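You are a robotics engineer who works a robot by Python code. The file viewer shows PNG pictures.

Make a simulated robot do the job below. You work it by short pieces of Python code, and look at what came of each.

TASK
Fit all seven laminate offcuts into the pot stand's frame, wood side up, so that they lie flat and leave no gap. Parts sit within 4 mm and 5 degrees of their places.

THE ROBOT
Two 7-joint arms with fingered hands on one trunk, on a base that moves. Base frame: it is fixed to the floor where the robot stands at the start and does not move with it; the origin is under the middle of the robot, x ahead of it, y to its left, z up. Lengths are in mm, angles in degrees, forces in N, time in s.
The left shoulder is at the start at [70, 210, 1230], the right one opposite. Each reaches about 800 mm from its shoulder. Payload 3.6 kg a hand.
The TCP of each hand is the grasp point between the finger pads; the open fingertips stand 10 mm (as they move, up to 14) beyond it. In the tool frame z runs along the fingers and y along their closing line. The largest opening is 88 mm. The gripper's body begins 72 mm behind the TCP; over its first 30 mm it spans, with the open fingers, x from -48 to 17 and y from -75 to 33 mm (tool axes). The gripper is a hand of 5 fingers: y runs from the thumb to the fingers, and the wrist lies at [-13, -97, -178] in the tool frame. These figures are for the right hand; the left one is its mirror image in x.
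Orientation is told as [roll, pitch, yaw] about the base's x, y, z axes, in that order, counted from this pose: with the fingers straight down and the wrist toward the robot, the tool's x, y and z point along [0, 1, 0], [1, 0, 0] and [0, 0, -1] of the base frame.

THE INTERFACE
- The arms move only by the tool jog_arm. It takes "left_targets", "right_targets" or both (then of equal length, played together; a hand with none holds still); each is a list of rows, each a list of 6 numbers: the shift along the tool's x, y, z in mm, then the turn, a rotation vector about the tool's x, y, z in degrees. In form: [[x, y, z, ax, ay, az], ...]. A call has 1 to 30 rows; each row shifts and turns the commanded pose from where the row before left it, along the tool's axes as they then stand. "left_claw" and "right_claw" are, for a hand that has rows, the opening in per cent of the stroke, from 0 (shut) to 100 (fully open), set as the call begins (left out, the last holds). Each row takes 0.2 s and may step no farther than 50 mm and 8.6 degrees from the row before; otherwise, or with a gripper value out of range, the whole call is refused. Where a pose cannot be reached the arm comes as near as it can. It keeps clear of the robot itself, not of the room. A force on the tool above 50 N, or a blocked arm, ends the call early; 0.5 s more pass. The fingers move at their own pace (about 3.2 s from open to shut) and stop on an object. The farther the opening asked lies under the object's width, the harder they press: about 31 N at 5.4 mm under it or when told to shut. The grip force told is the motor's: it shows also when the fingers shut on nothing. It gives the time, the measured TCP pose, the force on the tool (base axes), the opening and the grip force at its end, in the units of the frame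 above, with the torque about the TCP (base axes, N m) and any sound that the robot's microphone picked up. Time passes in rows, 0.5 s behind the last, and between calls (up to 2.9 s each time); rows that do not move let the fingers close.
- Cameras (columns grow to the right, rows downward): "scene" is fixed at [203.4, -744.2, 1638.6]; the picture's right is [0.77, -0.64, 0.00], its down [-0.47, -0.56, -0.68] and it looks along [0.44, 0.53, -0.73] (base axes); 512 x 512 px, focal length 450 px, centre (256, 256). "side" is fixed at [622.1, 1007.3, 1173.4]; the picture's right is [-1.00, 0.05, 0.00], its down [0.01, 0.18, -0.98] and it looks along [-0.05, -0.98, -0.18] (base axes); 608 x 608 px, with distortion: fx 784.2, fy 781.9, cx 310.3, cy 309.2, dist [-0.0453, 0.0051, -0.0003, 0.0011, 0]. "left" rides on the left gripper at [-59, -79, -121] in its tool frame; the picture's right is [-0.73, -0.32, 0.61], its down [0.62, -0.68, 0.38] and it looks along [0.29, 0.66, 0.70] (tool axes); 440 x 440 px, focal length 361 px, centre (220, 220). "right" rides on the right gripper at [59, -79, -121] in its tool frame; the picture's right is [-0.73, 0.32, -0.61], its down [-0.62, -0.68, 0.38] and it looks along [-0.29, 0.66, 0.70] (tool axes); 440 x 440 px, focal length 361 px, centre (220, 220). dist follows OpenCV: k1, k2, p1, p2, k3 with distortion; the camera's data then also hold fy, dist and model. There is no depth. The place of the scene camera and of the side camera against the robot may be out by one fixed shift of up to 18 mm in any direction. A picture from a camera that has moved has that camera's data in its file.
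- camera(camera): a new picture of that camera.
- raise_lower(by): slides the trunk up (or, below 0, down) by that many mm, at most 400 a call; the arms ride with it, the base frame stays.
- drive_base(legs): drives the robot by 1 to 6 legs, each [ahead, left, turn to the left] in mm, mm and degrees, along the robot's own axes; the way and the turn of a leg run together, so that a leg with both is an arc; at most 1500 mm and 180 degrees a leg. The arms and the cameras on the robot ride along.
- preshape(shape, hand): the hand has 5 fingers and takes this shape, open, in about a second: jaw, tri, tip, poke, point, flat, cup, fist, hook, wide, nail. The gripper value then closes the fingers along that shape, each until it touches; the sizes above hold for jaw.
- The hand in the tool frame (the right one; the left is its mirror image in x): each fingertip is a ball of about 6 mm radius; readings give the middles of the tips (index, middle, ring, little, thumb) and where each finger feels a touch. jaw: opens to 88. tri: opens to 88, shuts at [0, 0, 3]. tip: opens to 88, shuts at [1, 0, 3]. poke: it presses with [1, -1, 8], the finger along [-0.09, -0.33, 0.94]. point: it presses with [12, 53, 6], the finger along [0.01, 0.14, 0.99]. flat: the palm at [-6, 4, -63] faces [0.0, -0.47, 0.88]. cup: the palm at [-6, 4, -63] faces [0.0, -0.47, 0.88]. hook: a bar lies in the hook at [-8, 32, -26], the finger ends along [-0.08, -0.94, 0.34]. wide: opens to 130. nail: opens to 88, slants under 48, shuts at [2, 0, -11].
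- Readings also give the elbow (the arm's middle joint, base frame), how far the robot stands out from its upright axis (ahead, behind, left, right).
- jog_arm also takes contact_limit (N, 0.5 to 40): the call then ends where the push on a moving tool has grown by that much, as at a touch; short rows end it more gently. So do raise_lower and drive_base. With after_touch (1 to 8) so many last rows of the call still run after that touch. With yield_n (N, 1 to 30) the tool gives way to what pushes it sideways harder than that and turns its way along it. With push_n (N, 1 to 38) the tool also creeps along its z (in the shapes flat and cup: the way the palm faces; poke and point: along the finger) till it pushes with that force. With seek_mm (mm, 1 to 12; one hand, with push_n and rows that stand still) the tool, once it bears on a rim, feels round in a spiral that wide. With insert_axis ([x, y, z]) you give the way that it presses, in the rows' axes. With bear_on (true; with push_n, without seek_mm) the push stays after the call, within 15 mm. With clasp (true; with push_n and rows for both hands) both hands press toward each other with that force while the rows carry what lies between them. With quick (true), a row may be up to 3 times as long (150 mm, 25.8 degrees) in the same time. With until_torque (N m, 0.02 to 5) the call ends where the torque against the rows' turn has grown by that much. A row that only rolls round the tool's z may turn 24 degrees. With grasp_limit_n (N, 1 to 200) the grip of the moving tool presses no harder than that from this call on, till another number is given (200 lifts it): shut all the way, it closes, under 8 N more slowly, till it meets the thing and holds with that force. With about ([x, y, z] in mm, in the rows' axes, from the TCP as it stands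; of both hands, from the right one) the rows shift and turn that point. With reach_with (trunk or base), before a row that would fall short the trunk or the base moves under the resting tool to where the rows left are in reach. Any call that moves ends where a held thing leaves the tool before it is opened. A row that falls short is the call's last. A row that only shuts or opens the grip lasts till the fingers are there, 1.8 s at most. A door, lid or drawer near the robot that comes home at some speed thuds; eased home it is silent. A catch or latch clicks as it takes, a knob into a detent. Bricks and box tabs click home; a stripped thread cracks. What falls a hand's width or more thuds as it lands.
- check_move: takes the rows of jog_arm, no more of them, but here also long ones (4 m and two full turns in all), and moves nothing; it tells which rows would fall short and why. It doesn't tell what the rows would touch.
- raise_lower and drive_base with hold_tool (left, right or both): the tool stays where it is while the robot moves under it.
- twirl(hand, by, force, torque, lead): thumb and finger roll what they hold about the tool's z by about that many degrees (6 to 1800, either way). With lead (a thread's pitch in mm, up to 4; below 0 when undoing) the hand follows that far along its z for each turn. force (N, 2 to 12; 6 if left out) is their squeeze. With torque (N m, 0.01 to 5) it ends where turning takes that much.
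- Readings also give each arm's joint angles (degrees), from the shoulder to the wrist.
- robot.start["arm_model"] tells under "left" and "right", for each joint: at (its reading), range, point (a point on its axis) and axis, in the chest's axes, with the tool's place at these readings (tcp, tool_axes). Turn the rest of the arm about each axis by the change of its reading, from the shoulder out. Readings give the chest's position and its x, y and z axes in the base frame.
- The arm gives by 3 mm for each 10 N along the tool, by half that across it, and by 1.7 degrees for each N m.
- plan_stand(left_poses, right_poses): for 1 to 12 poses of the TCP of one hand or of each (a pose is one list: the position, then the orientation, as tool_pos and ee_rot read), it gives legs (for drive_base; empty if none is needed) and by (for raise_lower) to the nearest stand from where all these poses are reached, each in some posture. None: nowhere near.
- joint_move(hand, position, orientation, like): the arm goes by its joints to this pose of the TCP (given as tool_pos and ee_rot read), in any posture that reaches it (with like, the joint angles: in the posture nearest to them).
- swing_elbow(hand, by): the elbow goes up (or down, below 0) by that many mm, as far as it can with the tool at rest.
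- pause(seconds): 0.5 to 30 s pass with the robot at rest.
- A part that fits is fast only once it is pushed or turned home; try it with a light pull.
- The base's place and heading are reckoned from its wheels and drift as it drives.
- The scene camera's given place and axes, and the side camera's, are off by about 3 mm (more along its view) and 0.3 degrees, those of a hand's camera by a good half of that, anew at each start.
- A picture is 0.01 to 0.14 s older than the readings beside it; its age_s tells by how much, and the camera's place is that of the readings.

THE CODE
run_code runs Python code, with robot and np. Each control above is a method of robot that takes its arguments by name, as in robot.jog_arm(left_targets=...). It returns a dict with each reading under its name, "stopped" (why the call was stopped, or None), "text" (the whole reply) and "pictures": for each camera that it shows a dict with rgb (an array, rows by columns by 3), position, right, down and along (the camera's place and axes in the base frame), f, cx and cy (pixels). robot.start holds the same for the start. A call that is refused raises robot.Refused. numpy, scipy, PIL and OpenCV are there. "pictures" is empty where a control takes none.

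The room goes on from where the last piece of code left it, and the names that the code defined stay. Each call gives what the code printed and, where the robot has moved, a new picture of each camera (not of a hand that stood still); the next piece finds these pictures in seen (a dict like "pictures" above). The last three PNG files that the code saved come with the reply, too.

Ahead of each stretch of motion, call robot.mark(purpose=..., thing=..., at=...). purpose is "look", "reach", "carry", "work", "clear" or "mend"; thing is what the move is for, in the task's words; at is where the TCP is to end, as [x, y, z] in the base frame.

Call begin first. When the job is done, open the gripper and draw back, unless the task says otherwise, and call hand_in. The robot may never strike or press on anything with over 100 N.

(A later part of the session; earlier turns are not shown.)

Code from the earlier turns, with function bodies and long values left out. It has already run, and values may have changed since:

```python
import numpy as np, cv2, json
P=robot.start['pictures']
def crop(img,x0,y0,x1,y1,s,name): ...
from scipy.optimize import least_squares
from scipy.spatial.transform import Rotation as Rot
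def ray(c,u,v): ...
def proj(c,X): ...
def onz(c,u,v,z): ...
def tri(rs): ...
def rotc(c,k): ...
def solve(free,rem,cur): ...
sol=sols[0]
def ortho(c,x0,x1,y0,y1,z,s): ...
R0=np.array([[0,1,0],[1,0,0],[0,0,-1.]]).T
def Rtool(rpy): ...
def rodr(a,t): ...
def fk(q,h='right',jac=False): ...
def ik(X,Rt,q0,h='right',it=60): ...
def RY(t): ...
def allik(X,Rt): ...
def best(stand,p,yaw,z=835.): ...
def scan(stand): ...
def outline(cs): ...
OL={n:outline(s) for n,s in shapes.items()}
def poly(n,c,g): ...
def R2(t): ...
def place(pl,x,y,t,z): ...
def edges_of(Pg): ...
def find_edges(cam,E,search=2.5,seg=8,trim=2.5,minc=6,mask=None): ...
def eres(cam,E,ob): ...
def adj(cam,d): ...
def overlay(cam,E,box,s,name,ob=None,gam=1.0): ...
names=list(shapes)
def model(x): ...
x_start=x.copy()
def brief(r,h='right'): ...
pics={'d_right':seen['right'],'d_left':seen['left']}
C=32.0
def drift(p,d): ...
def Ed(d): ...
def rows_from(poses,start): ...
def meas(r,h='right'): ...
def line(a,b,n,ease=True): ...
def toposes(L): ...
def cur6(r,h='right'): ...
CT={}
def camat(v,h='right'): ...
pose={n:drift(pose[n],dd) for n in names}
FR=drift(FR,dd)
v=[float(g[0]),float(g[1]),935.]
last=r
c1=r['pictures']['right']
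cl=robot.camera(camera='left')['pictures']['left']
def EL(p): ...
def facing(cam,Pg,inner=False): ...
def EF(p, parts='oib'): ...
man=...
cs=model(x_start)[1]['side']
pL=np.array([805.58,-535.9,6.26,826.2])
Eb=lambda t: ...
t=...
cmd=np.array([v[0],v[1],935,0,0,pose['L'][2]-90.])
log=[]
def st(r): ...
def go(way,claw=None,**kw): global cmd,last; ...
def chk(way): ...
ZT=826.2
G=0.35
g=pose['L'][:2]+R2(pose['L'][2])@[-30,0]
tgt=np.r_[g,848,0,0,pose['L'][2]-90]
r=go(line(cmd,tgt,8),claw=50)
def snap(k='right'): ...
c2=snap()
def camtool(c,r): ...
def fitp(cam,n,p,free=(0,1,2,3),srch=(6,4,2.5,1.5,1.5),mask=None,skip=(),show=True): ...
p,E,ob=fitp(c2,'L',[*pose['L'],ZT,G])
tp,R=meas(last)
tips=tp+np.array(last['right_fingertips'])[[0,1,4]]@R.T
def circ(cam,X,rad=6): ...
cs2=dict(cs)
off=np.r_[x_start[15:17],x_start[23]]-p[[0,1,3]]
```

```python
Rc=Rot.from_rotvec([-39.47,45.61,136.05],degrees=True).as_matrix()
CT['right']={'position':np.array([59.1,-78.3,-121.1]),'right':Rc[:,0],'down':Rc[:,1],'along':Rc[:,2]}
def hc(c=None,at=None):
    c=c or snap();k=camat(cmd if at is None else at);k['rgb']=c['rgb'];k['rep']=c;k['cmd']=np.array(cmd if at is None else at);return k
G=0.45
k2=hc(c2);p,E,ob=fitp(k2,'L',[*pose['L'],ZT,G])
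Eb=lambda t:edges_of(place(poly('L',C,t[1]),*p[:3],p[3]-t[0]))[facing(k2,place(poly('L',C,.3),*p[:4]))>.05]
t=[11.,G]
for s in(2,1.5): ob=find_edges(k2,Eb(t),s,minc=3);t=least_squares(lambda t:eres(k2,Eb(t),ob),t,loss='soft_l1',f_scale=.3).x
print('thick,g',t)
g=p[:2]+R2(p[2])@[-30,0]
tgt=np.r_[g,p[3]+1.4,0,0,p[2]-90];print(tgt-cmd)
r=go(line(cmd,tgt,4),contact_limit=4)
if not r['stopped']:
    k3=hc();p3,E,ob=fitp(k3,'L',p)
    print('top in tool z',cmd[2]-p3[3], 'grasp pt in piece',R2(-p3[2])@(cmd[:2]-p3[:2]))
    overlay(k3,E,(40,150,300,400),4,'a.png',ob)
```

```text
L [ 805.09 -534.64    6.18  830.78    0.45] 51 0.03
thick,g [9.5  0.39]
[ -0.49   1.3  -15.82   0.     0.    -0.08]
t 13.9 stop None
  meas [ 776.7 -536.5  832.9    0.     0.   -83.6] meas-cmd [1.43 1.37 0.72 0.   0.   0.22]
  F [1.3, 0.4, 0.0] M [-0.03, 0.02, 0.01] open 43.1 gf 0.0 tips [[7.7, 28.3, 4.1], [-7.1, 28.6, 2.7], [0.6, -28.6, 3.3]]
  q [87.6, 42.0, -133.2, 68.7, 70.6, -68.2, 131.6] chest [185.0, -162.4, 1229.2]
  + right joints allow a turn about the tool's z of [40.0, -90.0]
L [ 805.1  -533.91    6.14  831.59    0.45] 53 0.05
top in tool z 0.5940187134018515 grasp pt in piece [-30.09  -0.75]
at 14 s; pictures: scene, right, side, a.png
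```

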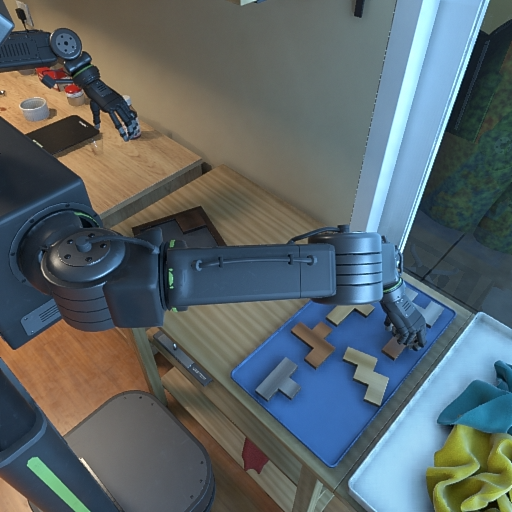

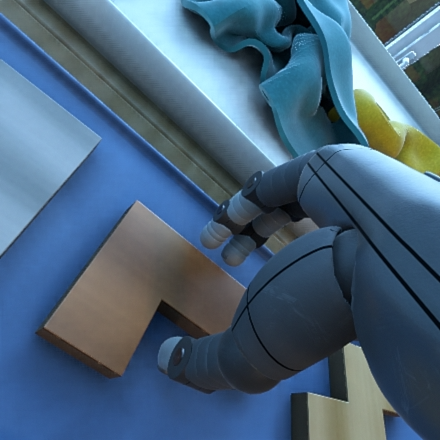

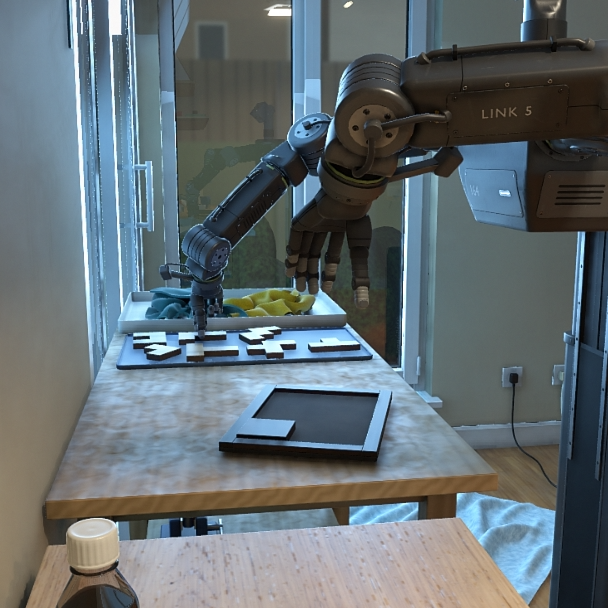

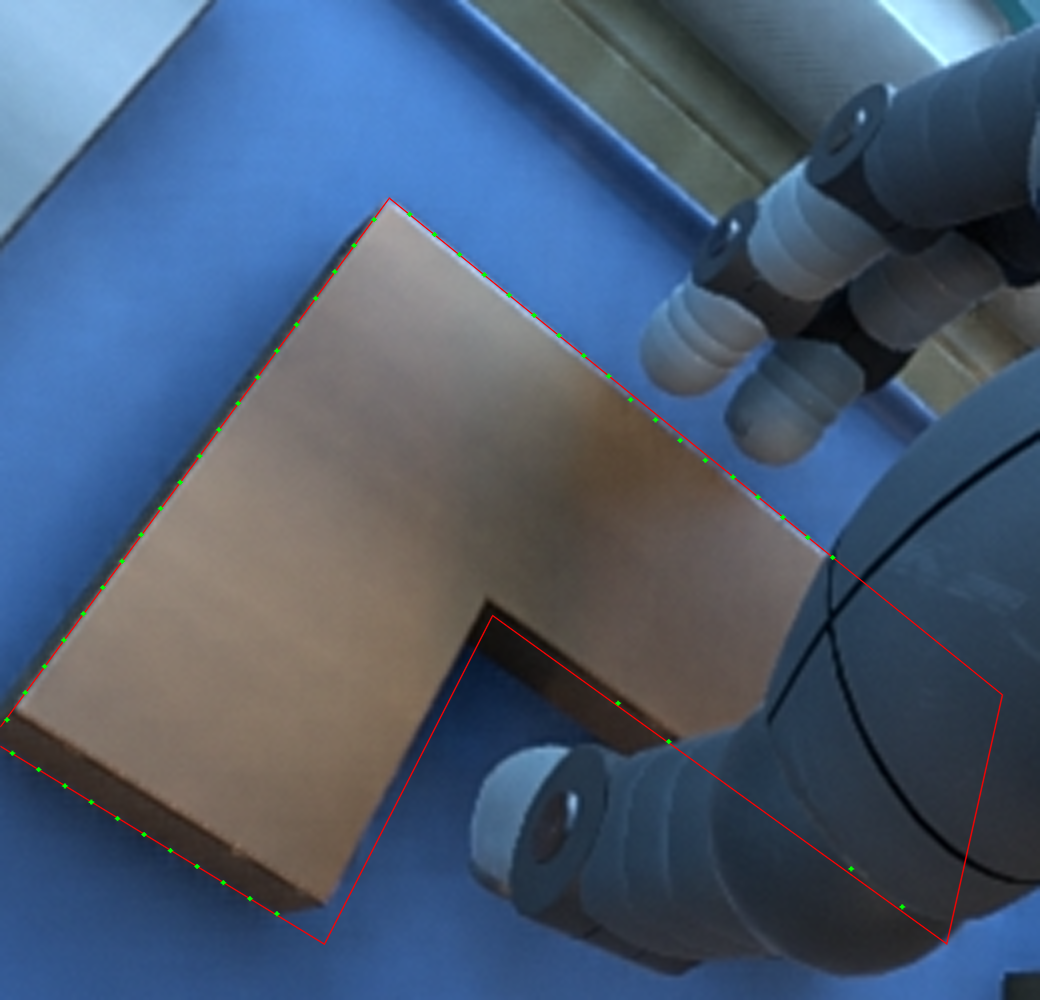

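```python
def coarse(cam,E,rxy=5,rz=3,step=.5,mask=None):
    img=cv2.GaussianBlur(cam['rgb'].astype(np.float32),(0,0),.8)
    gx=cv2.Sobel(img,cv2.CV_32F,1,0)/8;gy=cv2.Sobel(img,cv2.CV_32F,0,1)/8
    X=[];N=[]
    for A,B in E:
        n=max(2,int(np.linalg.norm(B-A)/5));t=(np.arange(n)+.5)/n;X.append(A+np.outer(t,B-A))
        a,b=proj(cam,np.array([A,B]));d=(b-a)/np.linalg.norm(b-a);N+=[[-d[1],d[0]]]*n
    X=np.concatenate(X);N=np.array(N);uv=proj(cam,X);k=(uv>8).all(1)&(uv<img.shape[0]-8).all(1)
    X=X[k];N=N[k];uv=uv[k]
    if mask is not None:k=~mask[uv[:,1].astype(int),uv[:,0].astype(int)];X=X[k];N=N[k]
    D=np.stack(np.meshgrid(np.arange(-rxy,rxy+.01,step),np.arange(-rxy,rxy+.01,step),np.arange(-rz,rz+.01,1.)),-1).reshape(-1,3)
    uv=(proj(cam,(X[None]+D[:,None]).reshape(-1,3))-.5).reshape(len(D),-1,2).astype(np.float32)
    a=cv2.remap(gx,uv[...,0],uv[...,1],cv2.INTER_LINEAR);b=cv2.remap(gy,uv[...,0],uv[...,1],cv2.INTER_LINEAR)
    s=np.sqrt(np.linalg.norm(a*N[None,:,0,None]+b*N[None,:,1,None],axis=2)).sum(1)
    return D[s.argmax()]
def fitq(cam,n,p,mask=None,rxy=5,rz=3,**kw):
    p=np.array(p,float);p[[0,1,3]]+=coarse(cam,edges_of(place(poly(n,C,p[4]),*p[:4])),rxy,rz,mask=mask)
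    return fitp(cam,n,p,srch=(2,1.5,1.2),mask=mask,**kw)
p,E,ob=fitq(k2,'L',[*pose['L'],ZT,G])
p3,E,ob=fitq(k3,'L',[*pose['L'],ZT,G],free=range(5))
p3,E,ob=fitq(k3,'L',[*pose['L'],ZT,G])
p=p3
Eb=lambda t:edges_of(place(poly('L',C,t[1]),*p[:3],p[3]-t[0]))[facing(k3,place(poly('L',C,.3),*p[:4]))>.05]
t=[11.,G]
for s in(2,1.5): ob2=find_edges(k3,Eb(t),s,minc=3);t=least_squares(lambda t:eres(k3,Eb(t),ob2),t,loss='soft_l1',f_scale=.3).x
print('thick,g',t)
print('top in tool z',cmd[2]-p3[3], 'grasp pt in piece',R2(-p3[2])@(cmd[:2]-p3[:2]))
print(k3['rep']['position']-k3['position'],k2['rep']['position']-k2['position'])
overlay(k3,np.r_[E,Eb(t)],(30,150,300,400),4,'a.png',ob)
```

```text
L [ 804.94 -538.22    6.11  825.48    0.45] 63 0.07
L [ 804.95 -538.      6.05  826.28    0.46] 66 0.09
L [ 804.93 -538.04    6.05  826.21    0.45] 66 0.1
thick,g [11.26  0.48]
top in tool z 5.974360866228494 grasp pt in piece [-29.48   3.29]
[-0.3   1.07  0.12] [-0.37  1.19  0.8 ]
at 14 s; pictures: a.png
```

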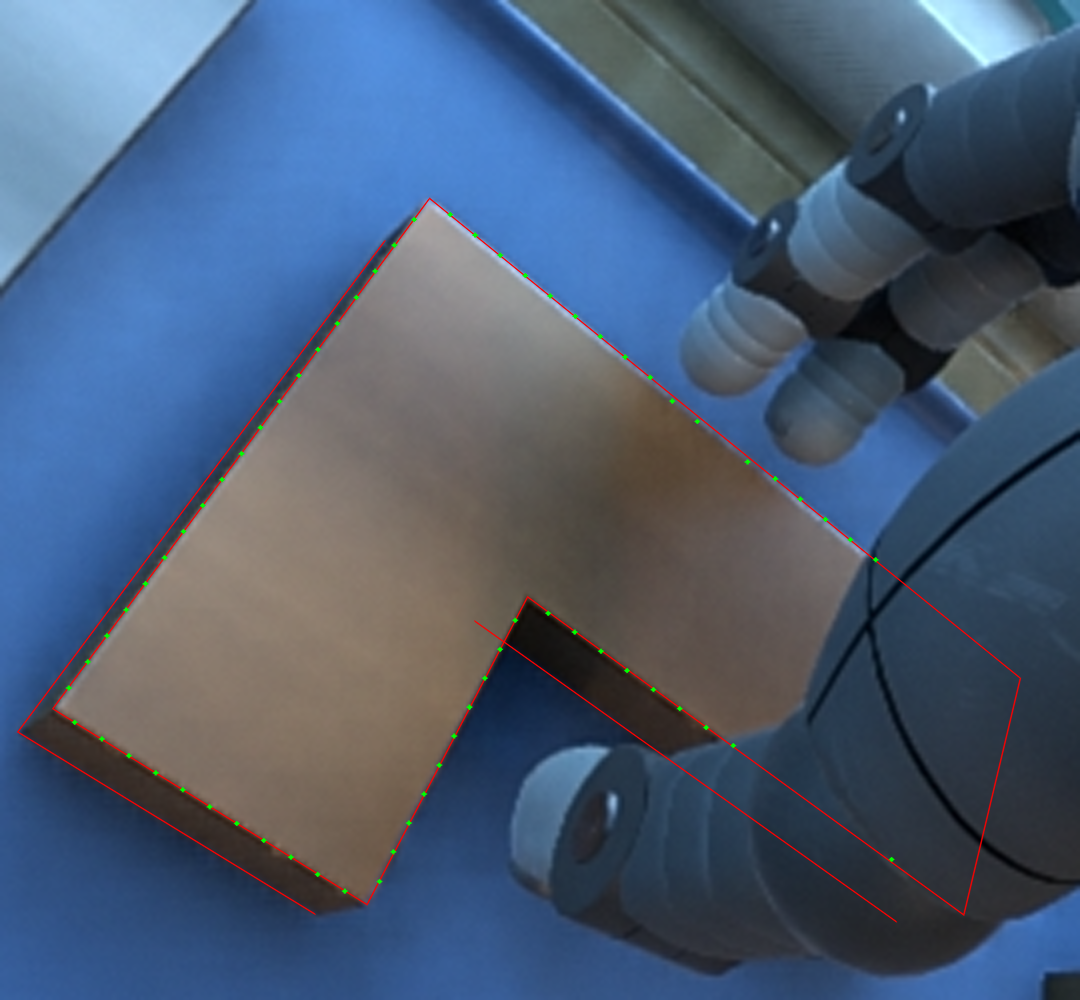

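```python
p=p3;g=p[:2]+R2(p[2])@[-30,0]
tgt=np.r_[g,p[3]+1.4,0,0,p[2]-90];print(tgt-cmd)
r=go(line(cmd,tgt,2))
r=go([cmd]*1,claw=0,grasp_limit_n=10)
k4=hc();p4,E,ob=fitq(k4,'L',p)
print('top in tool z',cmd[2]-p4[3], 'grasp pt in piece',R2(-p4[2])@(cmd[:2]-p4[:2]),p4[2]-cmd[5])
print(k4['rep']['position']-k4['position'])
tips=cmd[:3]+np.array(last['right_fingertips'])[[0,1,4]]@Rtool(cmd[3:]).T
overlay(k4,np.concatenate([E]+[circ(k4,X) for X in tips]),(30,150,300,400),4,'a.png',ob)
```

```text
[-0.17 -3.32 -4.57  0.    0.   -0.13]
t 14.7 stop None
  meas [ 775.7 -541.7  826.9   -0.2    0.   -84.2] meas-cmd [ 0.6  -0.5  -0.71 -0.2   0.   -0.25]
  F [-0.6, 0.3, 0.7] M [0.04, 0.01, 0.01] open 43.1 gf 0.0 tips [[7.7, 28.3, 4.1], [-7.1, 28.6, 2.7], [0.6, -28.6, 3.3]]
  q [86.7, 41.9, -133.1, 67.6, 70.8, -67.7, 131.5] chest [185.1, -162.4, 1229.2]
  + right joints allow a turn about the tool's z of [40.0, -90.0]
t 16.4 stop None
  meas [ 775.7 -541.8  826.7   -0.2    0.   -84.2] meas-cmd [ 0.6  -0.6  -0.91 -0.2   0.   -0.25]
  F [-0.7, 0.0, 0.0] M [-0.01, 0.03, 0.02] open 25.1 gf 10.3 tips [[6.6, 17.9, 4.4], [-8.5, 18.4, 2.7], [-0.2, -21.4, 3.4]]
  q [86.6, 41.8, -133.1, 67.5, 70.7, -67.7, 131.6] chest [185.1, -162.4, 1229.2]
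  + right_mean force [-0.04, -0.05, 0.13]
  + right_touch [[6.6, 14.3, 4.6], [-7.6, 13.6, 3.7], None, None, [0.1, -17.4, 2.6]]
  + right joints allow a turn about the tool's z of [40.0, -90.0]
L [ 805.26 -535.6     6.75  827.13    0.45] 66 0.08
top in tool z 0.4816692612096176 grasp pt in piece [-30.61  -2.01] 90.7028819755764
[ 0.58  1.6  -0.71]
at 16 s; pictures: scene, right, side, a.png
```

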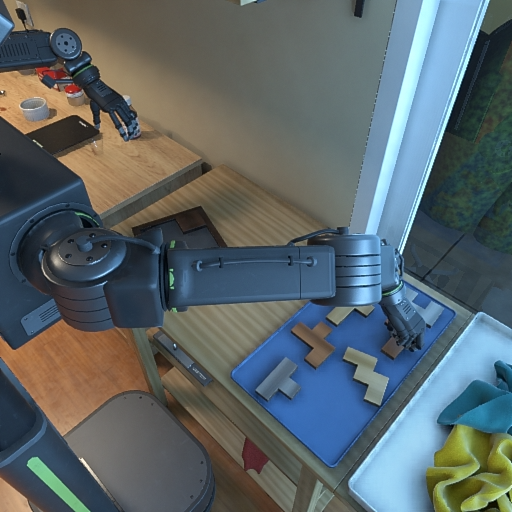

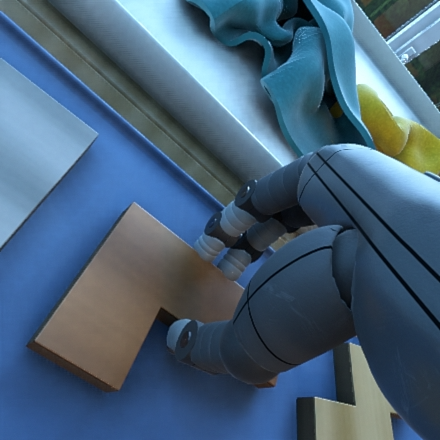

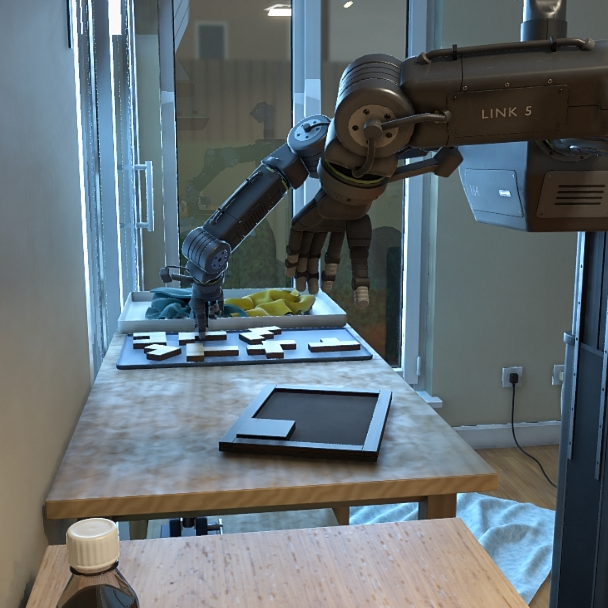

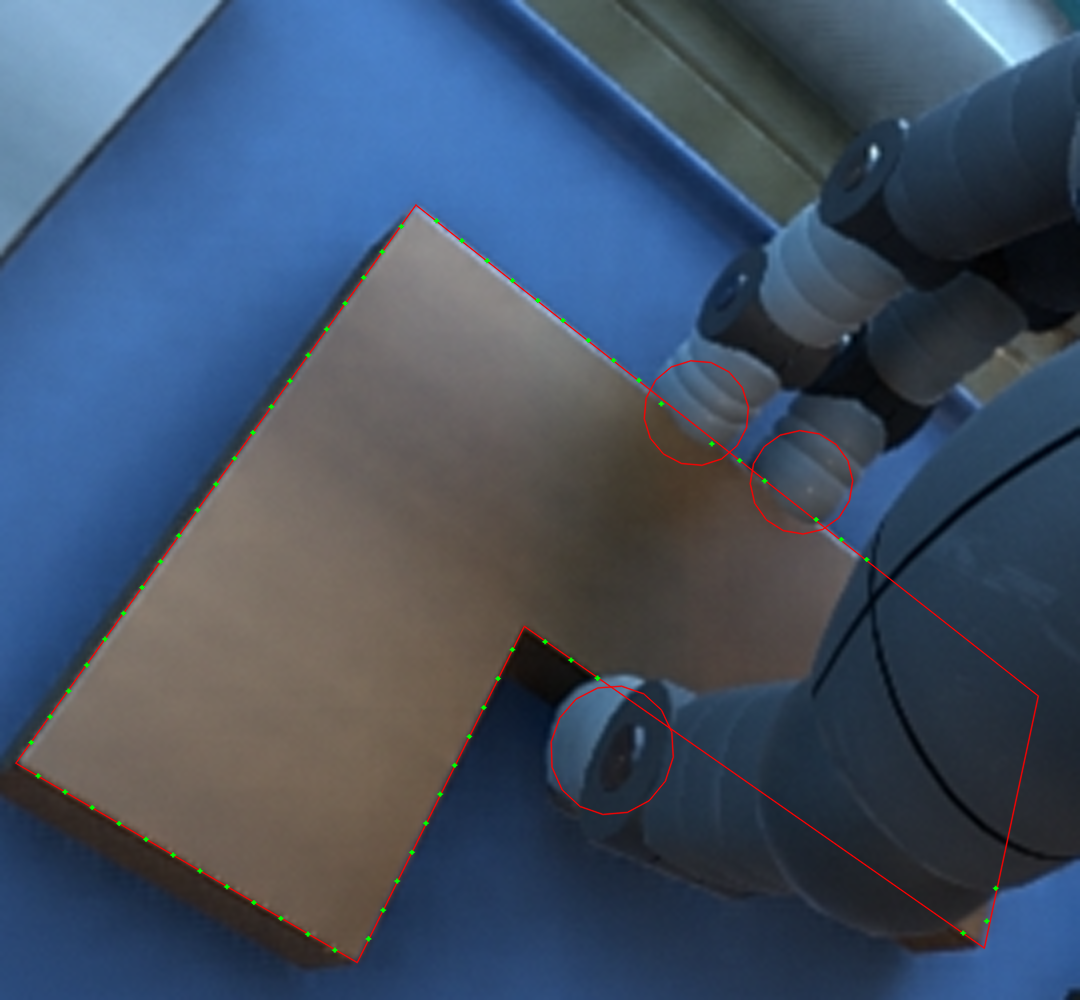

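```python
FR=np.array([491.5,-103.7,-12.68])
def target_tcp(n,pp,at,FRp,off=(0,0)):
    k,an,_=sol[n];t=FRp[2]+90*k;pos=FRp[:2]+R2(FRp[2])@(np.array(an)*C+off)
    dth=(t-pp[2]+180)%360-180
    return pos+R2(dth)@(at[:2]-pp[:2]),at[5]+dth
def arc(a,b,zh,n,lead=2,tail=1):
    a=np.array(a,float);b=np.array(b,float);out=[]
    for i in range(1,n+1):
        t=np.clip((i-lead)/(n-lead-tail),0,1);s=.4*t+.6*(3*t*t-2*t**3);v=a+(b-a)*s
        nu=min(7,n//2);u=min(1,i/nu);w=min(1,(n-i)/nu)
        e=lambda t:.4*t+.6*(3*t*t-2*t**3)
        v[2]=zh+(a[2]-zh)*(1-e(u))+(b[2]-zh)*(1-e(w));out.append(v)
    return out
def ok(way):
    t=robot.check_move(right_targets=rows_from(toposes(way),(cmd[:3],Rtool(cmd[3:]))))['text'].split('\n')[0];print(t);return t.startswith('every row')
xy,yaw=target_tcp('L',p4,cmd,FR)
tgt=np.r_[xy,848,0,0,yaw];print(tgt)
inh={'L':(R2(-cmd[5])@(p4[:2]-cmd[:2]),p4[2]-cmd[5],p4[3]-cmd[2])}
way=arc(cmd,tgt,880,28)
if ok(way):
    robot.mark(purpose='carry',thing='L-shaped laminate offcut',at=[*map(float,xy),834])
    r=go(way)
```

```text
[563.95  78.86 848.     0.     0.    76.62]
every row is in reach
t 22.5 stop stopped in row 28 (right hand): the held thing left the tool; the commanded pose is now the measured one
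  meas [563.5  79.1 848.6   0.    0.1  76.8] meas-cmd [-0.45  0.24  0.6   0.    0.1   0.18]
  F [0.7, 0.0, 0.6] M [0.0, 0.01, -0.01] open 4.1 gf 0.1 tips [[8.3, 8.6, 4.1], [-8.0, 9.2, 4.8], [-0.3, -9.4, 3.1]]
  q [77.2, -3.1, -113.8, 83.7, 54.3, -33.6, 38.7] chest [184.6, -160.9, 1229.5]
  + right joints allow a turn about the tool's z of [80.0, -10.0]
  + stopped in row 28 (right hand) the held thing left the tool; the commanded pose is now the measured one
at 23 s; pictures: scene, right, side
```

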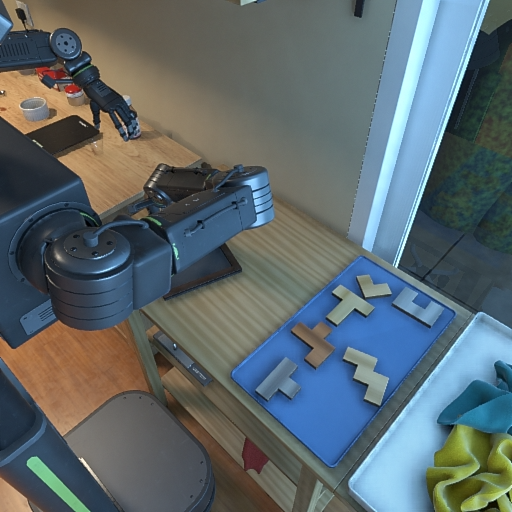

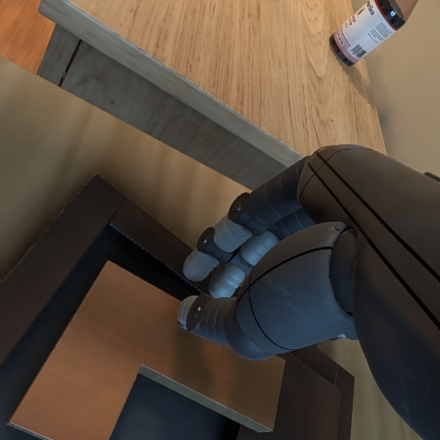

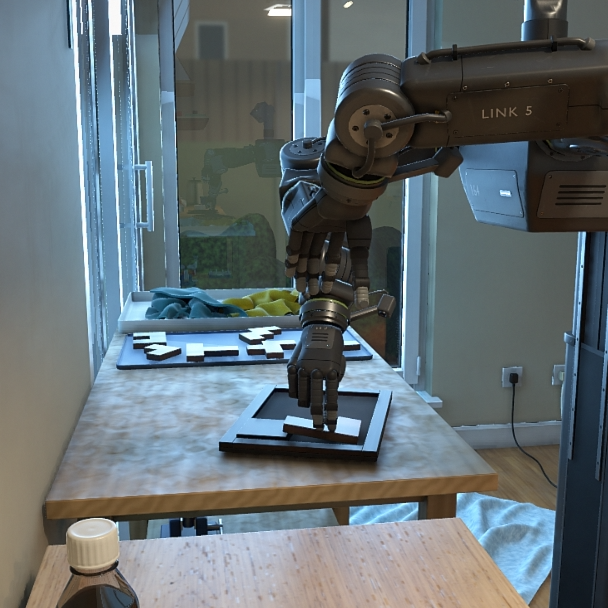

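```python
cmd=cur6(last)
c5=snap();cl=snap('left');cs_=snap('side');pics['L_drop']=c5
im=(255*(c5['rgb']/255.)**.55).astype(np.uint8)
crop(im,0,160,380,440,3,'a.png')
crop((255*(cl['rgb']/255.)**.7).astype(np.uint8),220,60,425,265,5,'b.png')
crop(cs_['rgb'],205,370,405,475,6,'c.png')
```

```text
at 23 s; pictures: a.png, b.png, c.png
```

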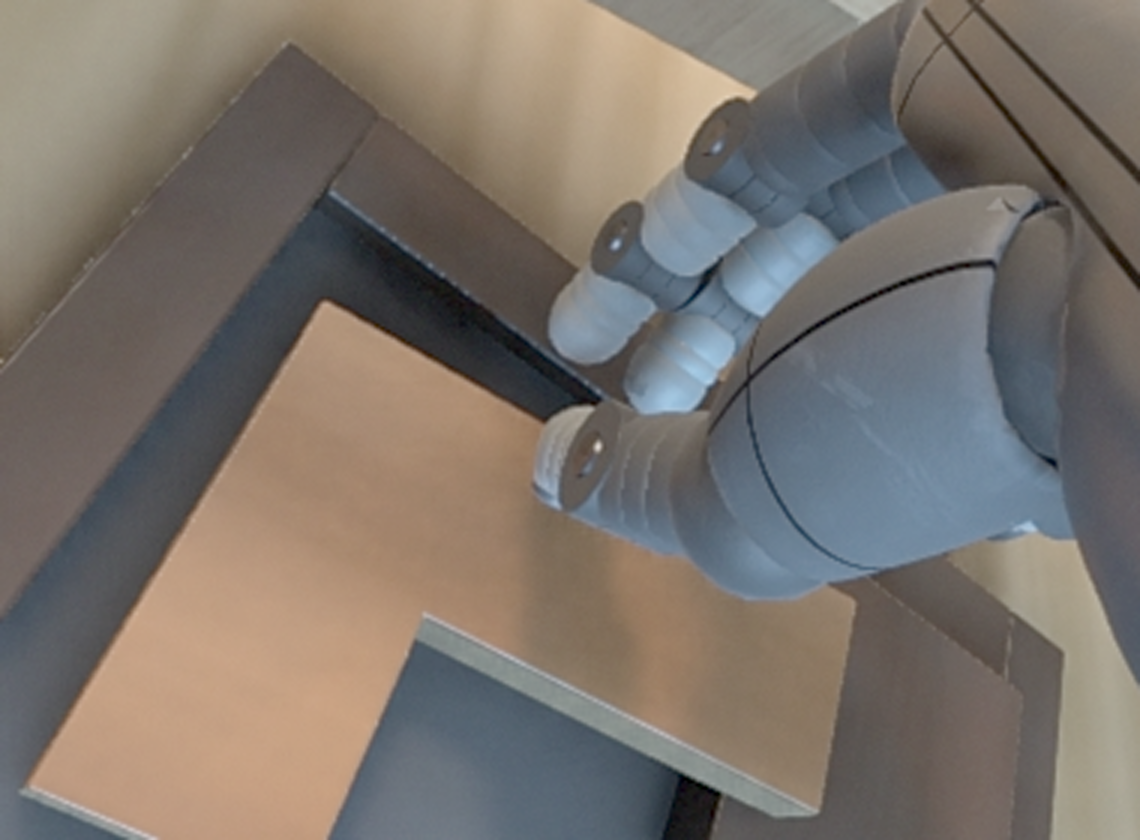

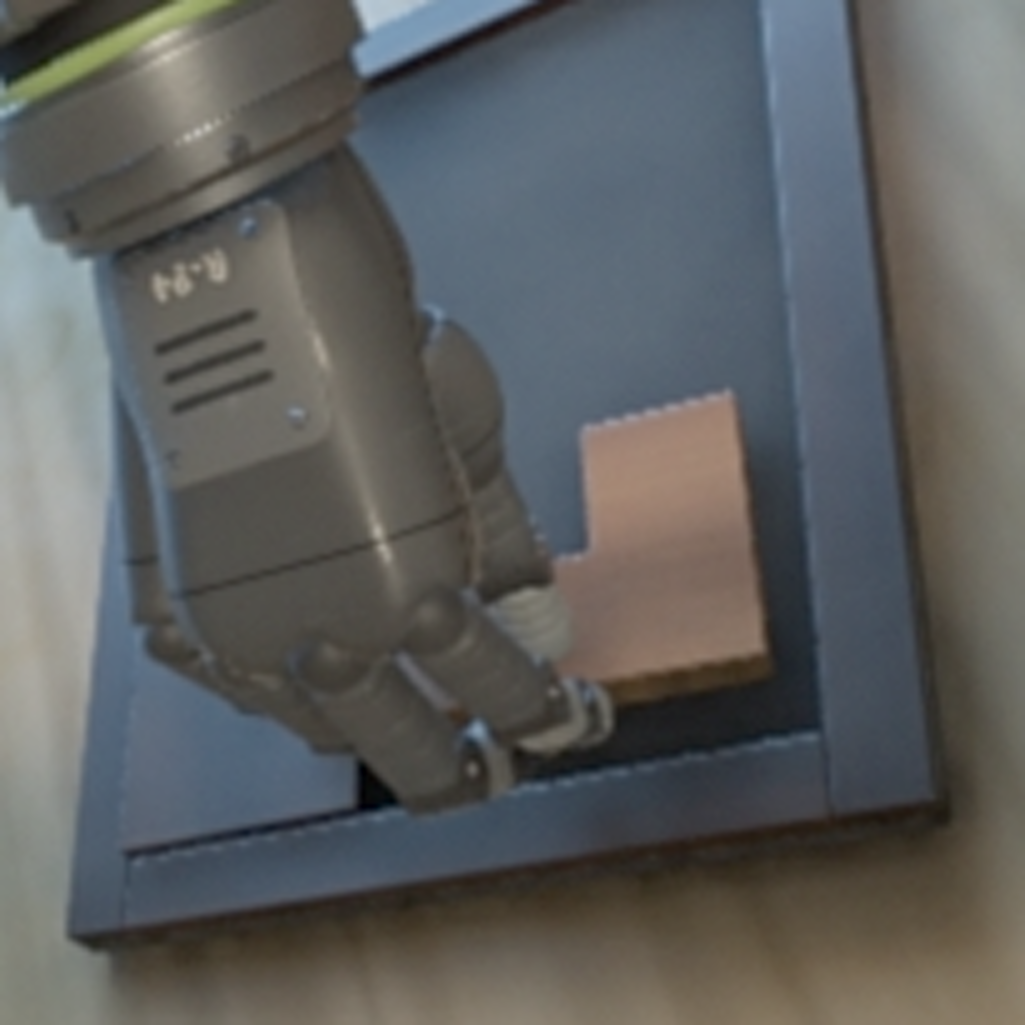

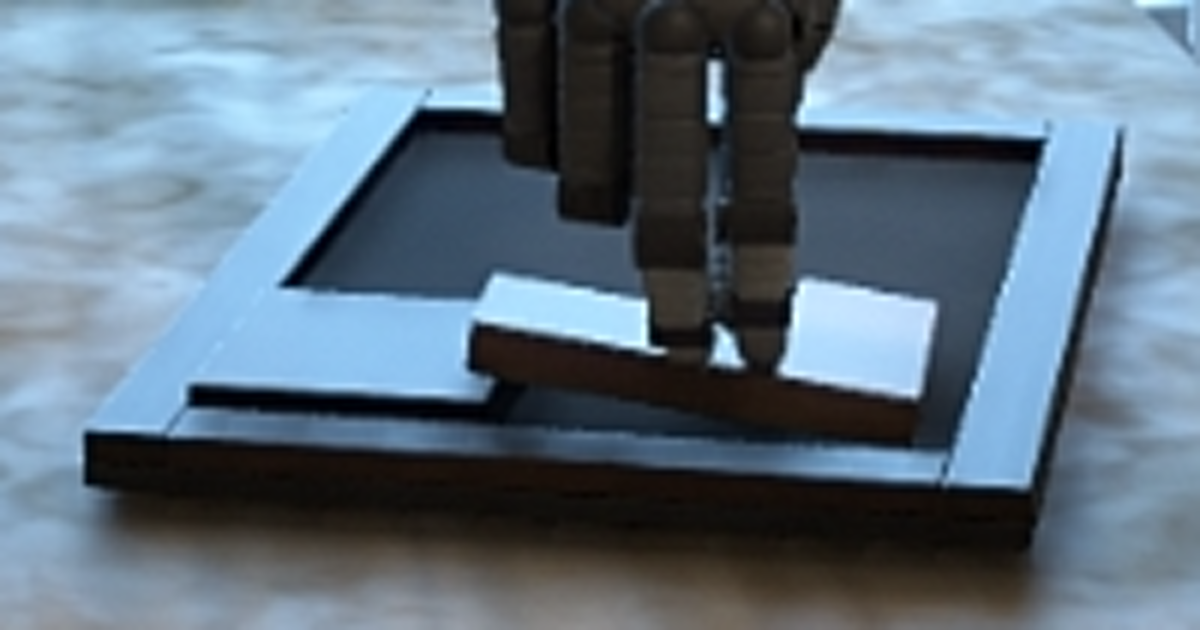

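```python
def gam(c,g=.55):
    k=dict(c);k['rgb']=(255*(c['rgb']/255.)**g).astype(np.uint8);return k
def place6(pl,p):
    # p: x,y,theta,ztop,rx,ry (tilts about base x,y in deg)
    Q=np.c_[pl@R2(p[2]).T,np.zeros(len(pl))]
    return Rot.from_rotvec([p[4],p[5],0],degrees=True).apply(Q)+[p[0],p[1],p[3]]
g5=gam(c5)
print(OL['L'][0],OL['R'][0])
manL={(0.5,-0.5):(325,299),(0.5,1.5):(24,787),(-0.5,0.5):(424,613),(-2.5,0.5):(820,812),(-2.5,-0.5):(857,602)}
ii=[int(np.argmin(np.linalg.norm(OL['L'][0]-k,axis=1))) for k in manL];uv=np.array(list(manL.values()))/3+[0,160]
r_=least_squares(lambda p:(proj(c5,place6(poly('L',C,G),p)[ii])-uv).ravel(),[540,75,167,832,0,-6]);p6=r_.x;print(p6,np.abs(r_.fun).max())
man=np.array([(290,43),(328,192),(1064,653)])/3+[0,160]
pf=np.r_[FR,824.5,18,.4,5.3,.45]
z=least_squares(lambda z:(proj(c5,EF(np.r_[z,pf[4:]])[[3,7,2],0])-man).ravel(),pf[:4]).x;pf[:4]=z;print(pf)
hm=np.zeros((440,440),np.uint8)
cv2.fillPoly(hm,[np.array([(175,330),(175,260),(300,140),(440,140),(440,440),(365,440),(345,345),(270,362),(230,362)])],1)
m=hm.copy();cv2.fillPoly(m,[proj(c5,place6(poly('L',C,-4),p6)).astype(np.int32)],1)
sel=[1,2,3,6,7]
for s in(2,1.5,1.2):
    ob=find_edges(g5,EF(pf)[sel],s,minc=3,mask=m>0)
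    z=least_squares(lambda z:np.r_[eres(g5,EF(np.r_[z[:6],pf[6:]])[sel],ob),(z[4]-18)*5],pf[:6],loss='soft_l1',f_scale=.3).x;pf[:6]=z;print(pf,len(ob))
print('L in frame',R2(-pf[2])@(p6[:2]-pf[:2])-[0,192],p6[2]-180-pf[2])
overlay(g5,np.r_[EF(pf),edges_of(place6(poly('L',C,G),p6))],(0,160,380,440),3,'a.png',ob)
print(c5['position']-camat(cmd)['position'])
```

```text
[[-2.5 -0.5]
 [ 0.5 -0.5]
 [ 0.5  1.5]
 [-0.5  1.5]
 [-0.5  0.5]
 [-2.5  0.5]] [[-0.5 -0.5]
 [ 4.5 -0.5]
 [ 4.5  6.5]
 [-0.5  6.5]]
[538.03  64.49 169.91 832.32  -1.43  -7.66] 0.562586487358999
[ 492.31 -105.49  -12.57  824.17   18.      0.4     5.3     0.45]
[ 492.57 -105.09  -12.61  823.89   18.      0.11    5.3     0.45] 30
[ 363.84 -144.04  -12.61  912.81   18.     11.05    5.3     0.45] 30
[ 302.07 -162.84  -12.59  955.55   18.     16.31    5.3     0.45] 35
L in frame [180.74  81.29] 2.4980678260691747
[ 1.37 -0.17 -0.54]
at 23 s; pictures: a.png
```

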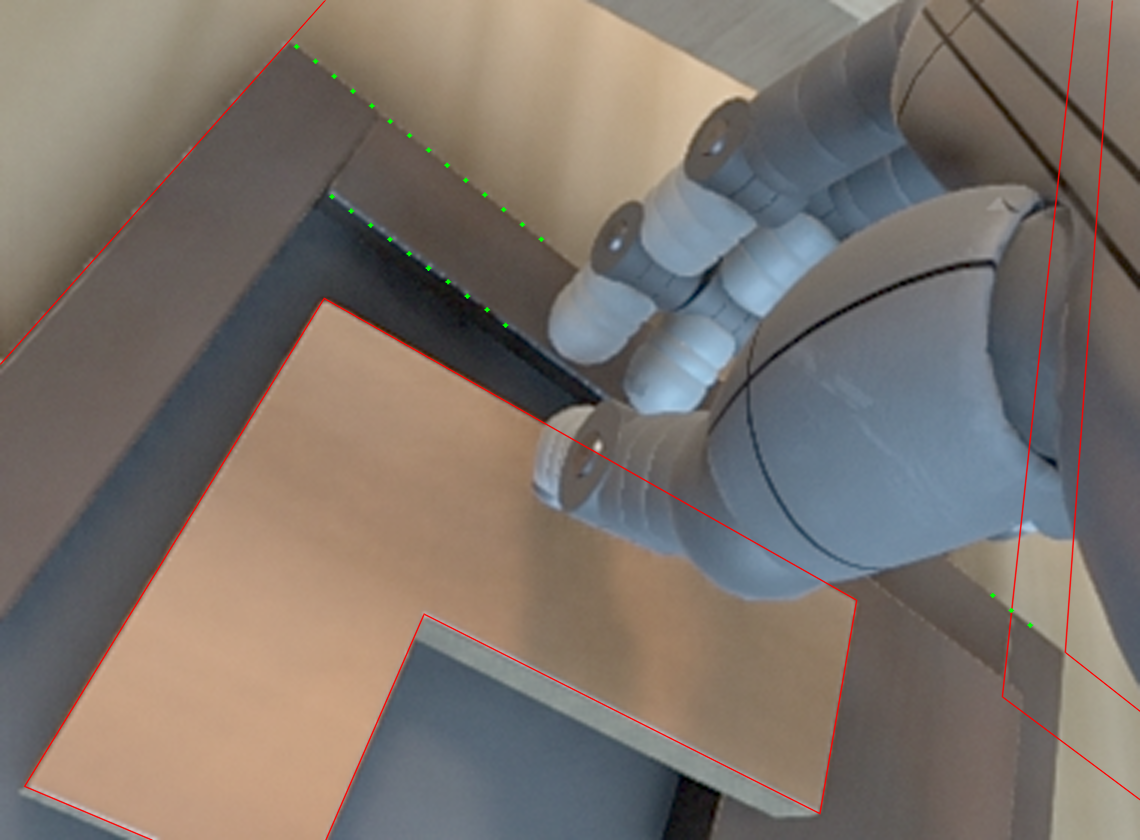

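```python
def sub(E,k=4):
    t=np.linspace(0,1,k+1);Q=E[:,None,0]+(E[:,None,1]-E[:,None,0])*t[None,:,None]
    return np.stack([Q[:,:-1],Q[:,1:]],2).reshape(-1,2,3)
def front(cam,E): return (((E-cam['position'])@cam['along'])>30).all(1)
pf=np.array([492.31,-105.49,-12.57,824.17,18,.4,5.3,.45])
Efun=lambda z:sub(EF(np.r_[z[:6],pf[6:]])[sel]);kf=front(c5,Efun(pf))
for s in(2,1.5,1.2):
    ob=find_edges(g5,Efun(pf)[kf],s,minc=3,mask=m>0)
    z=least_squares(lambda z:np.r_[eres(g5,Efun(z)[kf],ob),(z[4]-18)*1],pf[:6],loss='soft_l1',f_scale=.3).x;pf[:6]=z;print(pf,len(ob))
print('L in frame',R2(-pf[2])@(p6[:2]-pf[:2])-[0,192],p6[2]-180-pf[2])
E=sub(EF(pf));E=E[front(c5,E)]
overlay(g5,np.r_[E,edges_of(place6(poly('L',C,G),p6))],(0,160,380,440),3,'a.png',ob)
crop(g5['rgb'],60,165,200,300,8,'b.png')
crop(g5['rgb'],200,330,370,440,7,'c.png')
```

```text
[ 491.83 -105.42  -12.59  824.44   18.      0.39    5.3     0.45] 61
[ 491.76 -105.45  -12.58  824.5    18.      0.41    5.3     0.45] 67
[ 491.74 -105.43  -12.59  824.5    18.      0.37    5.3     0.45] 64
L in frame [  8.13 -16.08] 2.5012467703037444
at 23 s; pictures: a.png, b.png, c.png
```

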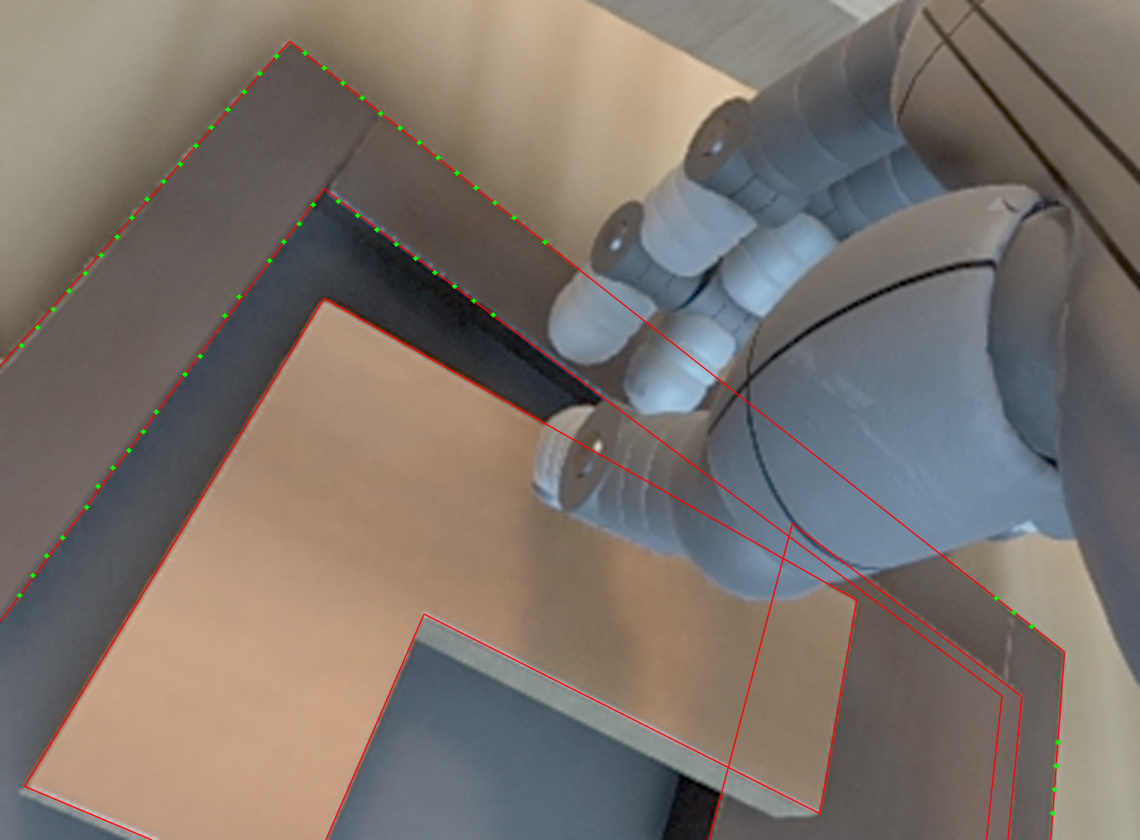

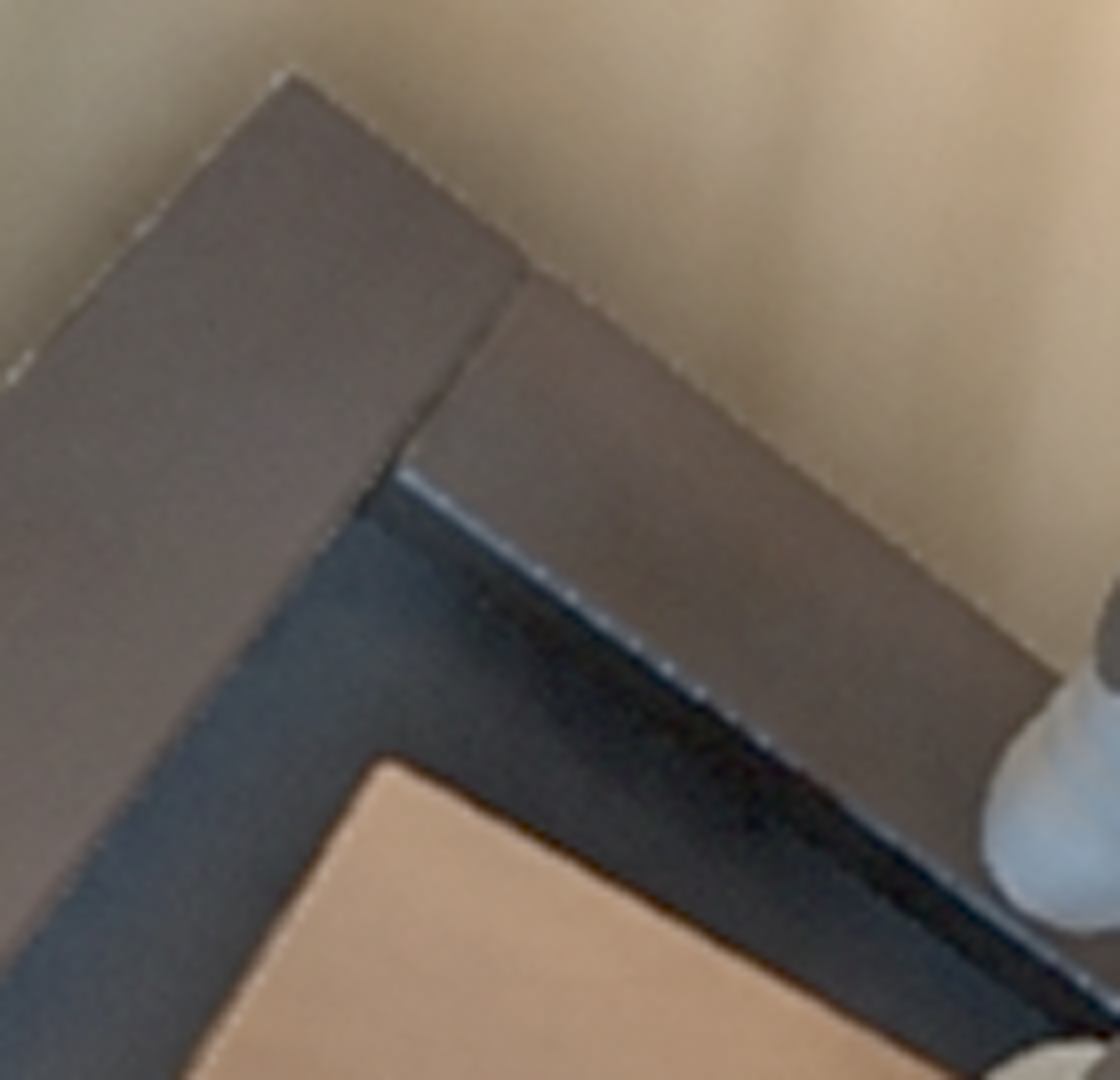

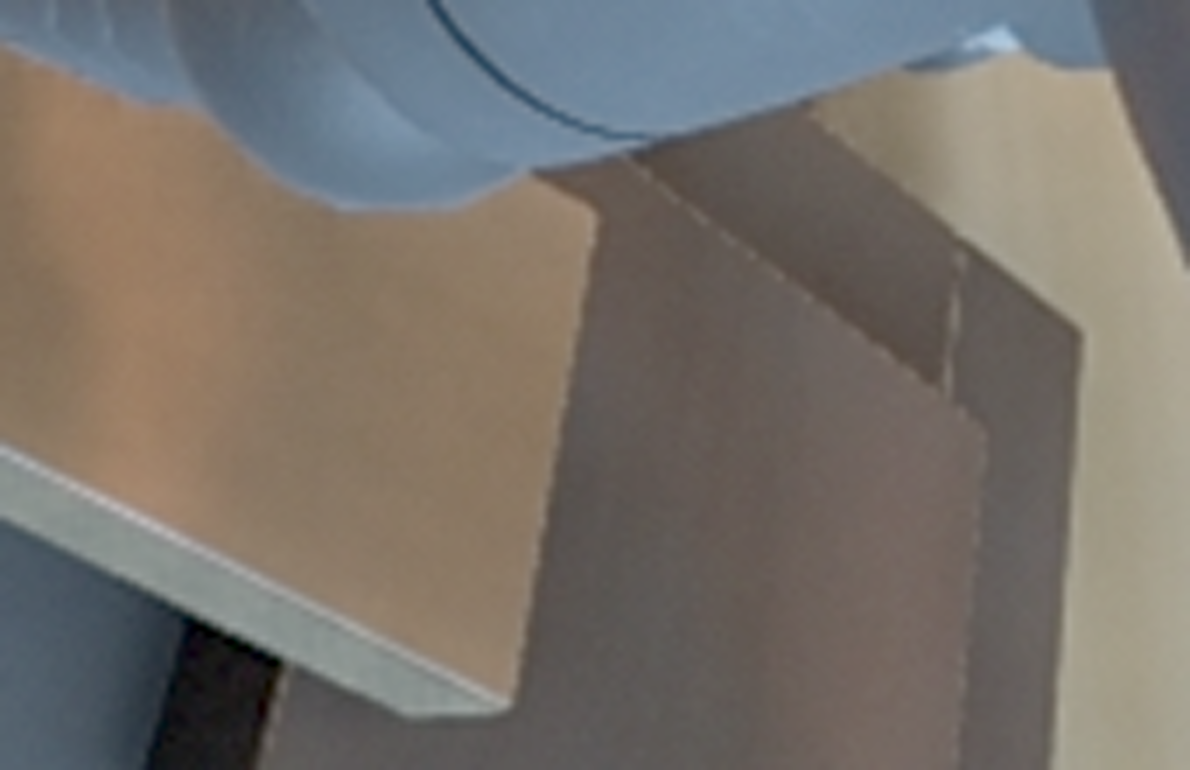

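```python
NOM=np.array([58.7,-78.9,-120.7])
def rc(c=None):
    """corrected hand camera + true TCP pose from the picture's own data"""
    c=dict(c or snap());Rw=np.c_[c['right'],c['down'],c['along']];Rt=Rot.from_matrix(Rw@Rc.T).as_matrix()
    c['tcp']=c['position']-Rt@NOM;c['Rt']=Rt;c['position']=c['tcp']+Rt@CT['right']['position']
    c['v6']=np.r_[c['tcp'],Rot.from_matrix(Rt@R0.T).as_euler('xyz',degrees=True)];return c
def fit6(cam,n,p,srch=(3,2,1.5,1.2),mask=None,skip=(),tiltsig=10):
    p=np.array(p,float);t0=p[4:6].copy()
    keep=[i for i in range(len(OL[n][0])) if i not in skip]
    Ef=lambda z:edges_of(place6(poly(n,C,G),z))[keep]
    for s in srch:
        ob=find_edges(cam,Ef(p),s,mask=mask,minc=4);p=least_squares(lambda z:np.r_[eres(cam,Ef(z),ob),(z[4:6]-t0)/tiltsig],p,loss='cauchy' if s<2 else 'soft_l1',f_scale=.3).x
    return p,Ef(p),ob
def T6(p):
    T=np.eye(4);T[:3,:3]=Rot.from_rotvec([p[4],p[5],0],degrees=True).as_matrix()@rodr([0,0,1],np.radians(p[2]));T[:3,3]=[p[0],p[1],p[3]];return T
def unT6(T):
    n=T[:3,2];a=np.cross([0,0,1],n);rv=a/max(1e-9,np.linalg.norm(a))*np.arccos(np.clip(n[2],-1,1))
    Rz=Rot.from_rotvec(rv).as_matrix().T@T[:3,:3]
    return np.array([T[0,3],T[1,3],np.degrees(np.arctan2(Rz[1,0],Rz[0,0])),T[2,3],*np.degrees(rv[:2])])
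def Tv(v):
    T=np.eye(4);T[:3,:3]=Rtool(v[3:]);T[:3,3]=v[:3];return T
def unTv(T,near=0):
    e=Rot.from_matrix(T[:3,:3]@R0.T).as_euler('xyz',degrees=True);e[2]=(e[2]-near+180)%360-180+near;return np.r_[T[:3,3],e]
inv=np.linalg.inv
k5=rc(c5);print(k5['v6'],cmd)
p6c=p6.copy();p6c[[0,1,3]]+=k5['position']-c5['position']
FR4=pf[:4].copy();FR4[[0,1,3]]+=k5['position']-c5['position']
grip=np.array([-28,0,0.9,0,0,-90.])
tgt=unTv(T6(p6c)@Tv(grip),77);print(tgt)
pre=unTv(T6(p6c)@Tv(grip+[0,0,14,0,0,0]),77)
robot.mark(purpose='mend',thing='L-shaped laminate offcut',at=tgt[:3].tolist())
r=go(line(cmd,pre,7)+line(pre,tgt,4),claw=48)
k=rc();p,E,ob=fit6(k,'L',p6c);print(p,k['v6']-cmd,'\ngrip',unTv(inv(T6(p))@Tv(k['v6']),-90))
overlay(gam(k),E,(0,160,380,440),3,'a.png',ob)
```

```text
[564.48  79.9  848.53   0.08  -0.01  76.82] [563.5  79.1 848.6   0.    0.1  76.8]
[564.97  60.33 837.4   -7.79   0.06  79.91]
t 25.9 stop None
  meas [564.3  59.8 837.8  -7.6   0.   79.7] meas-cmd [-0.67 -0.53  0.4   0.19 -0.06 -0.21]
  F [-0.8, 0.5, 0.3] M [0.01, -0.02, 0.0] open 41.3 gf 0.0 tips [[8.4, 26.7, 4.0], [-8.0, 26.9, 3.1], [0.3, -27.6, 3.4]]
  q [73.6, 0.4, -112.1, 89.0, 41.6, -39.5, 39.2] chest [185.1, -160.3, 1229.0]
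  + right joints allow a turn about the tool's z of [50.0, -20.0]
[537.53  65.95 170.01 832.66  -1.09  -7.65] [ 0.16  0.58  0.32  0.31 -0.1  -0.19] 
grip [-28.48   0.16   1.25   0.24   0.25 -90.28]
at 26 s; pictures: scene, right, side, a.png
```

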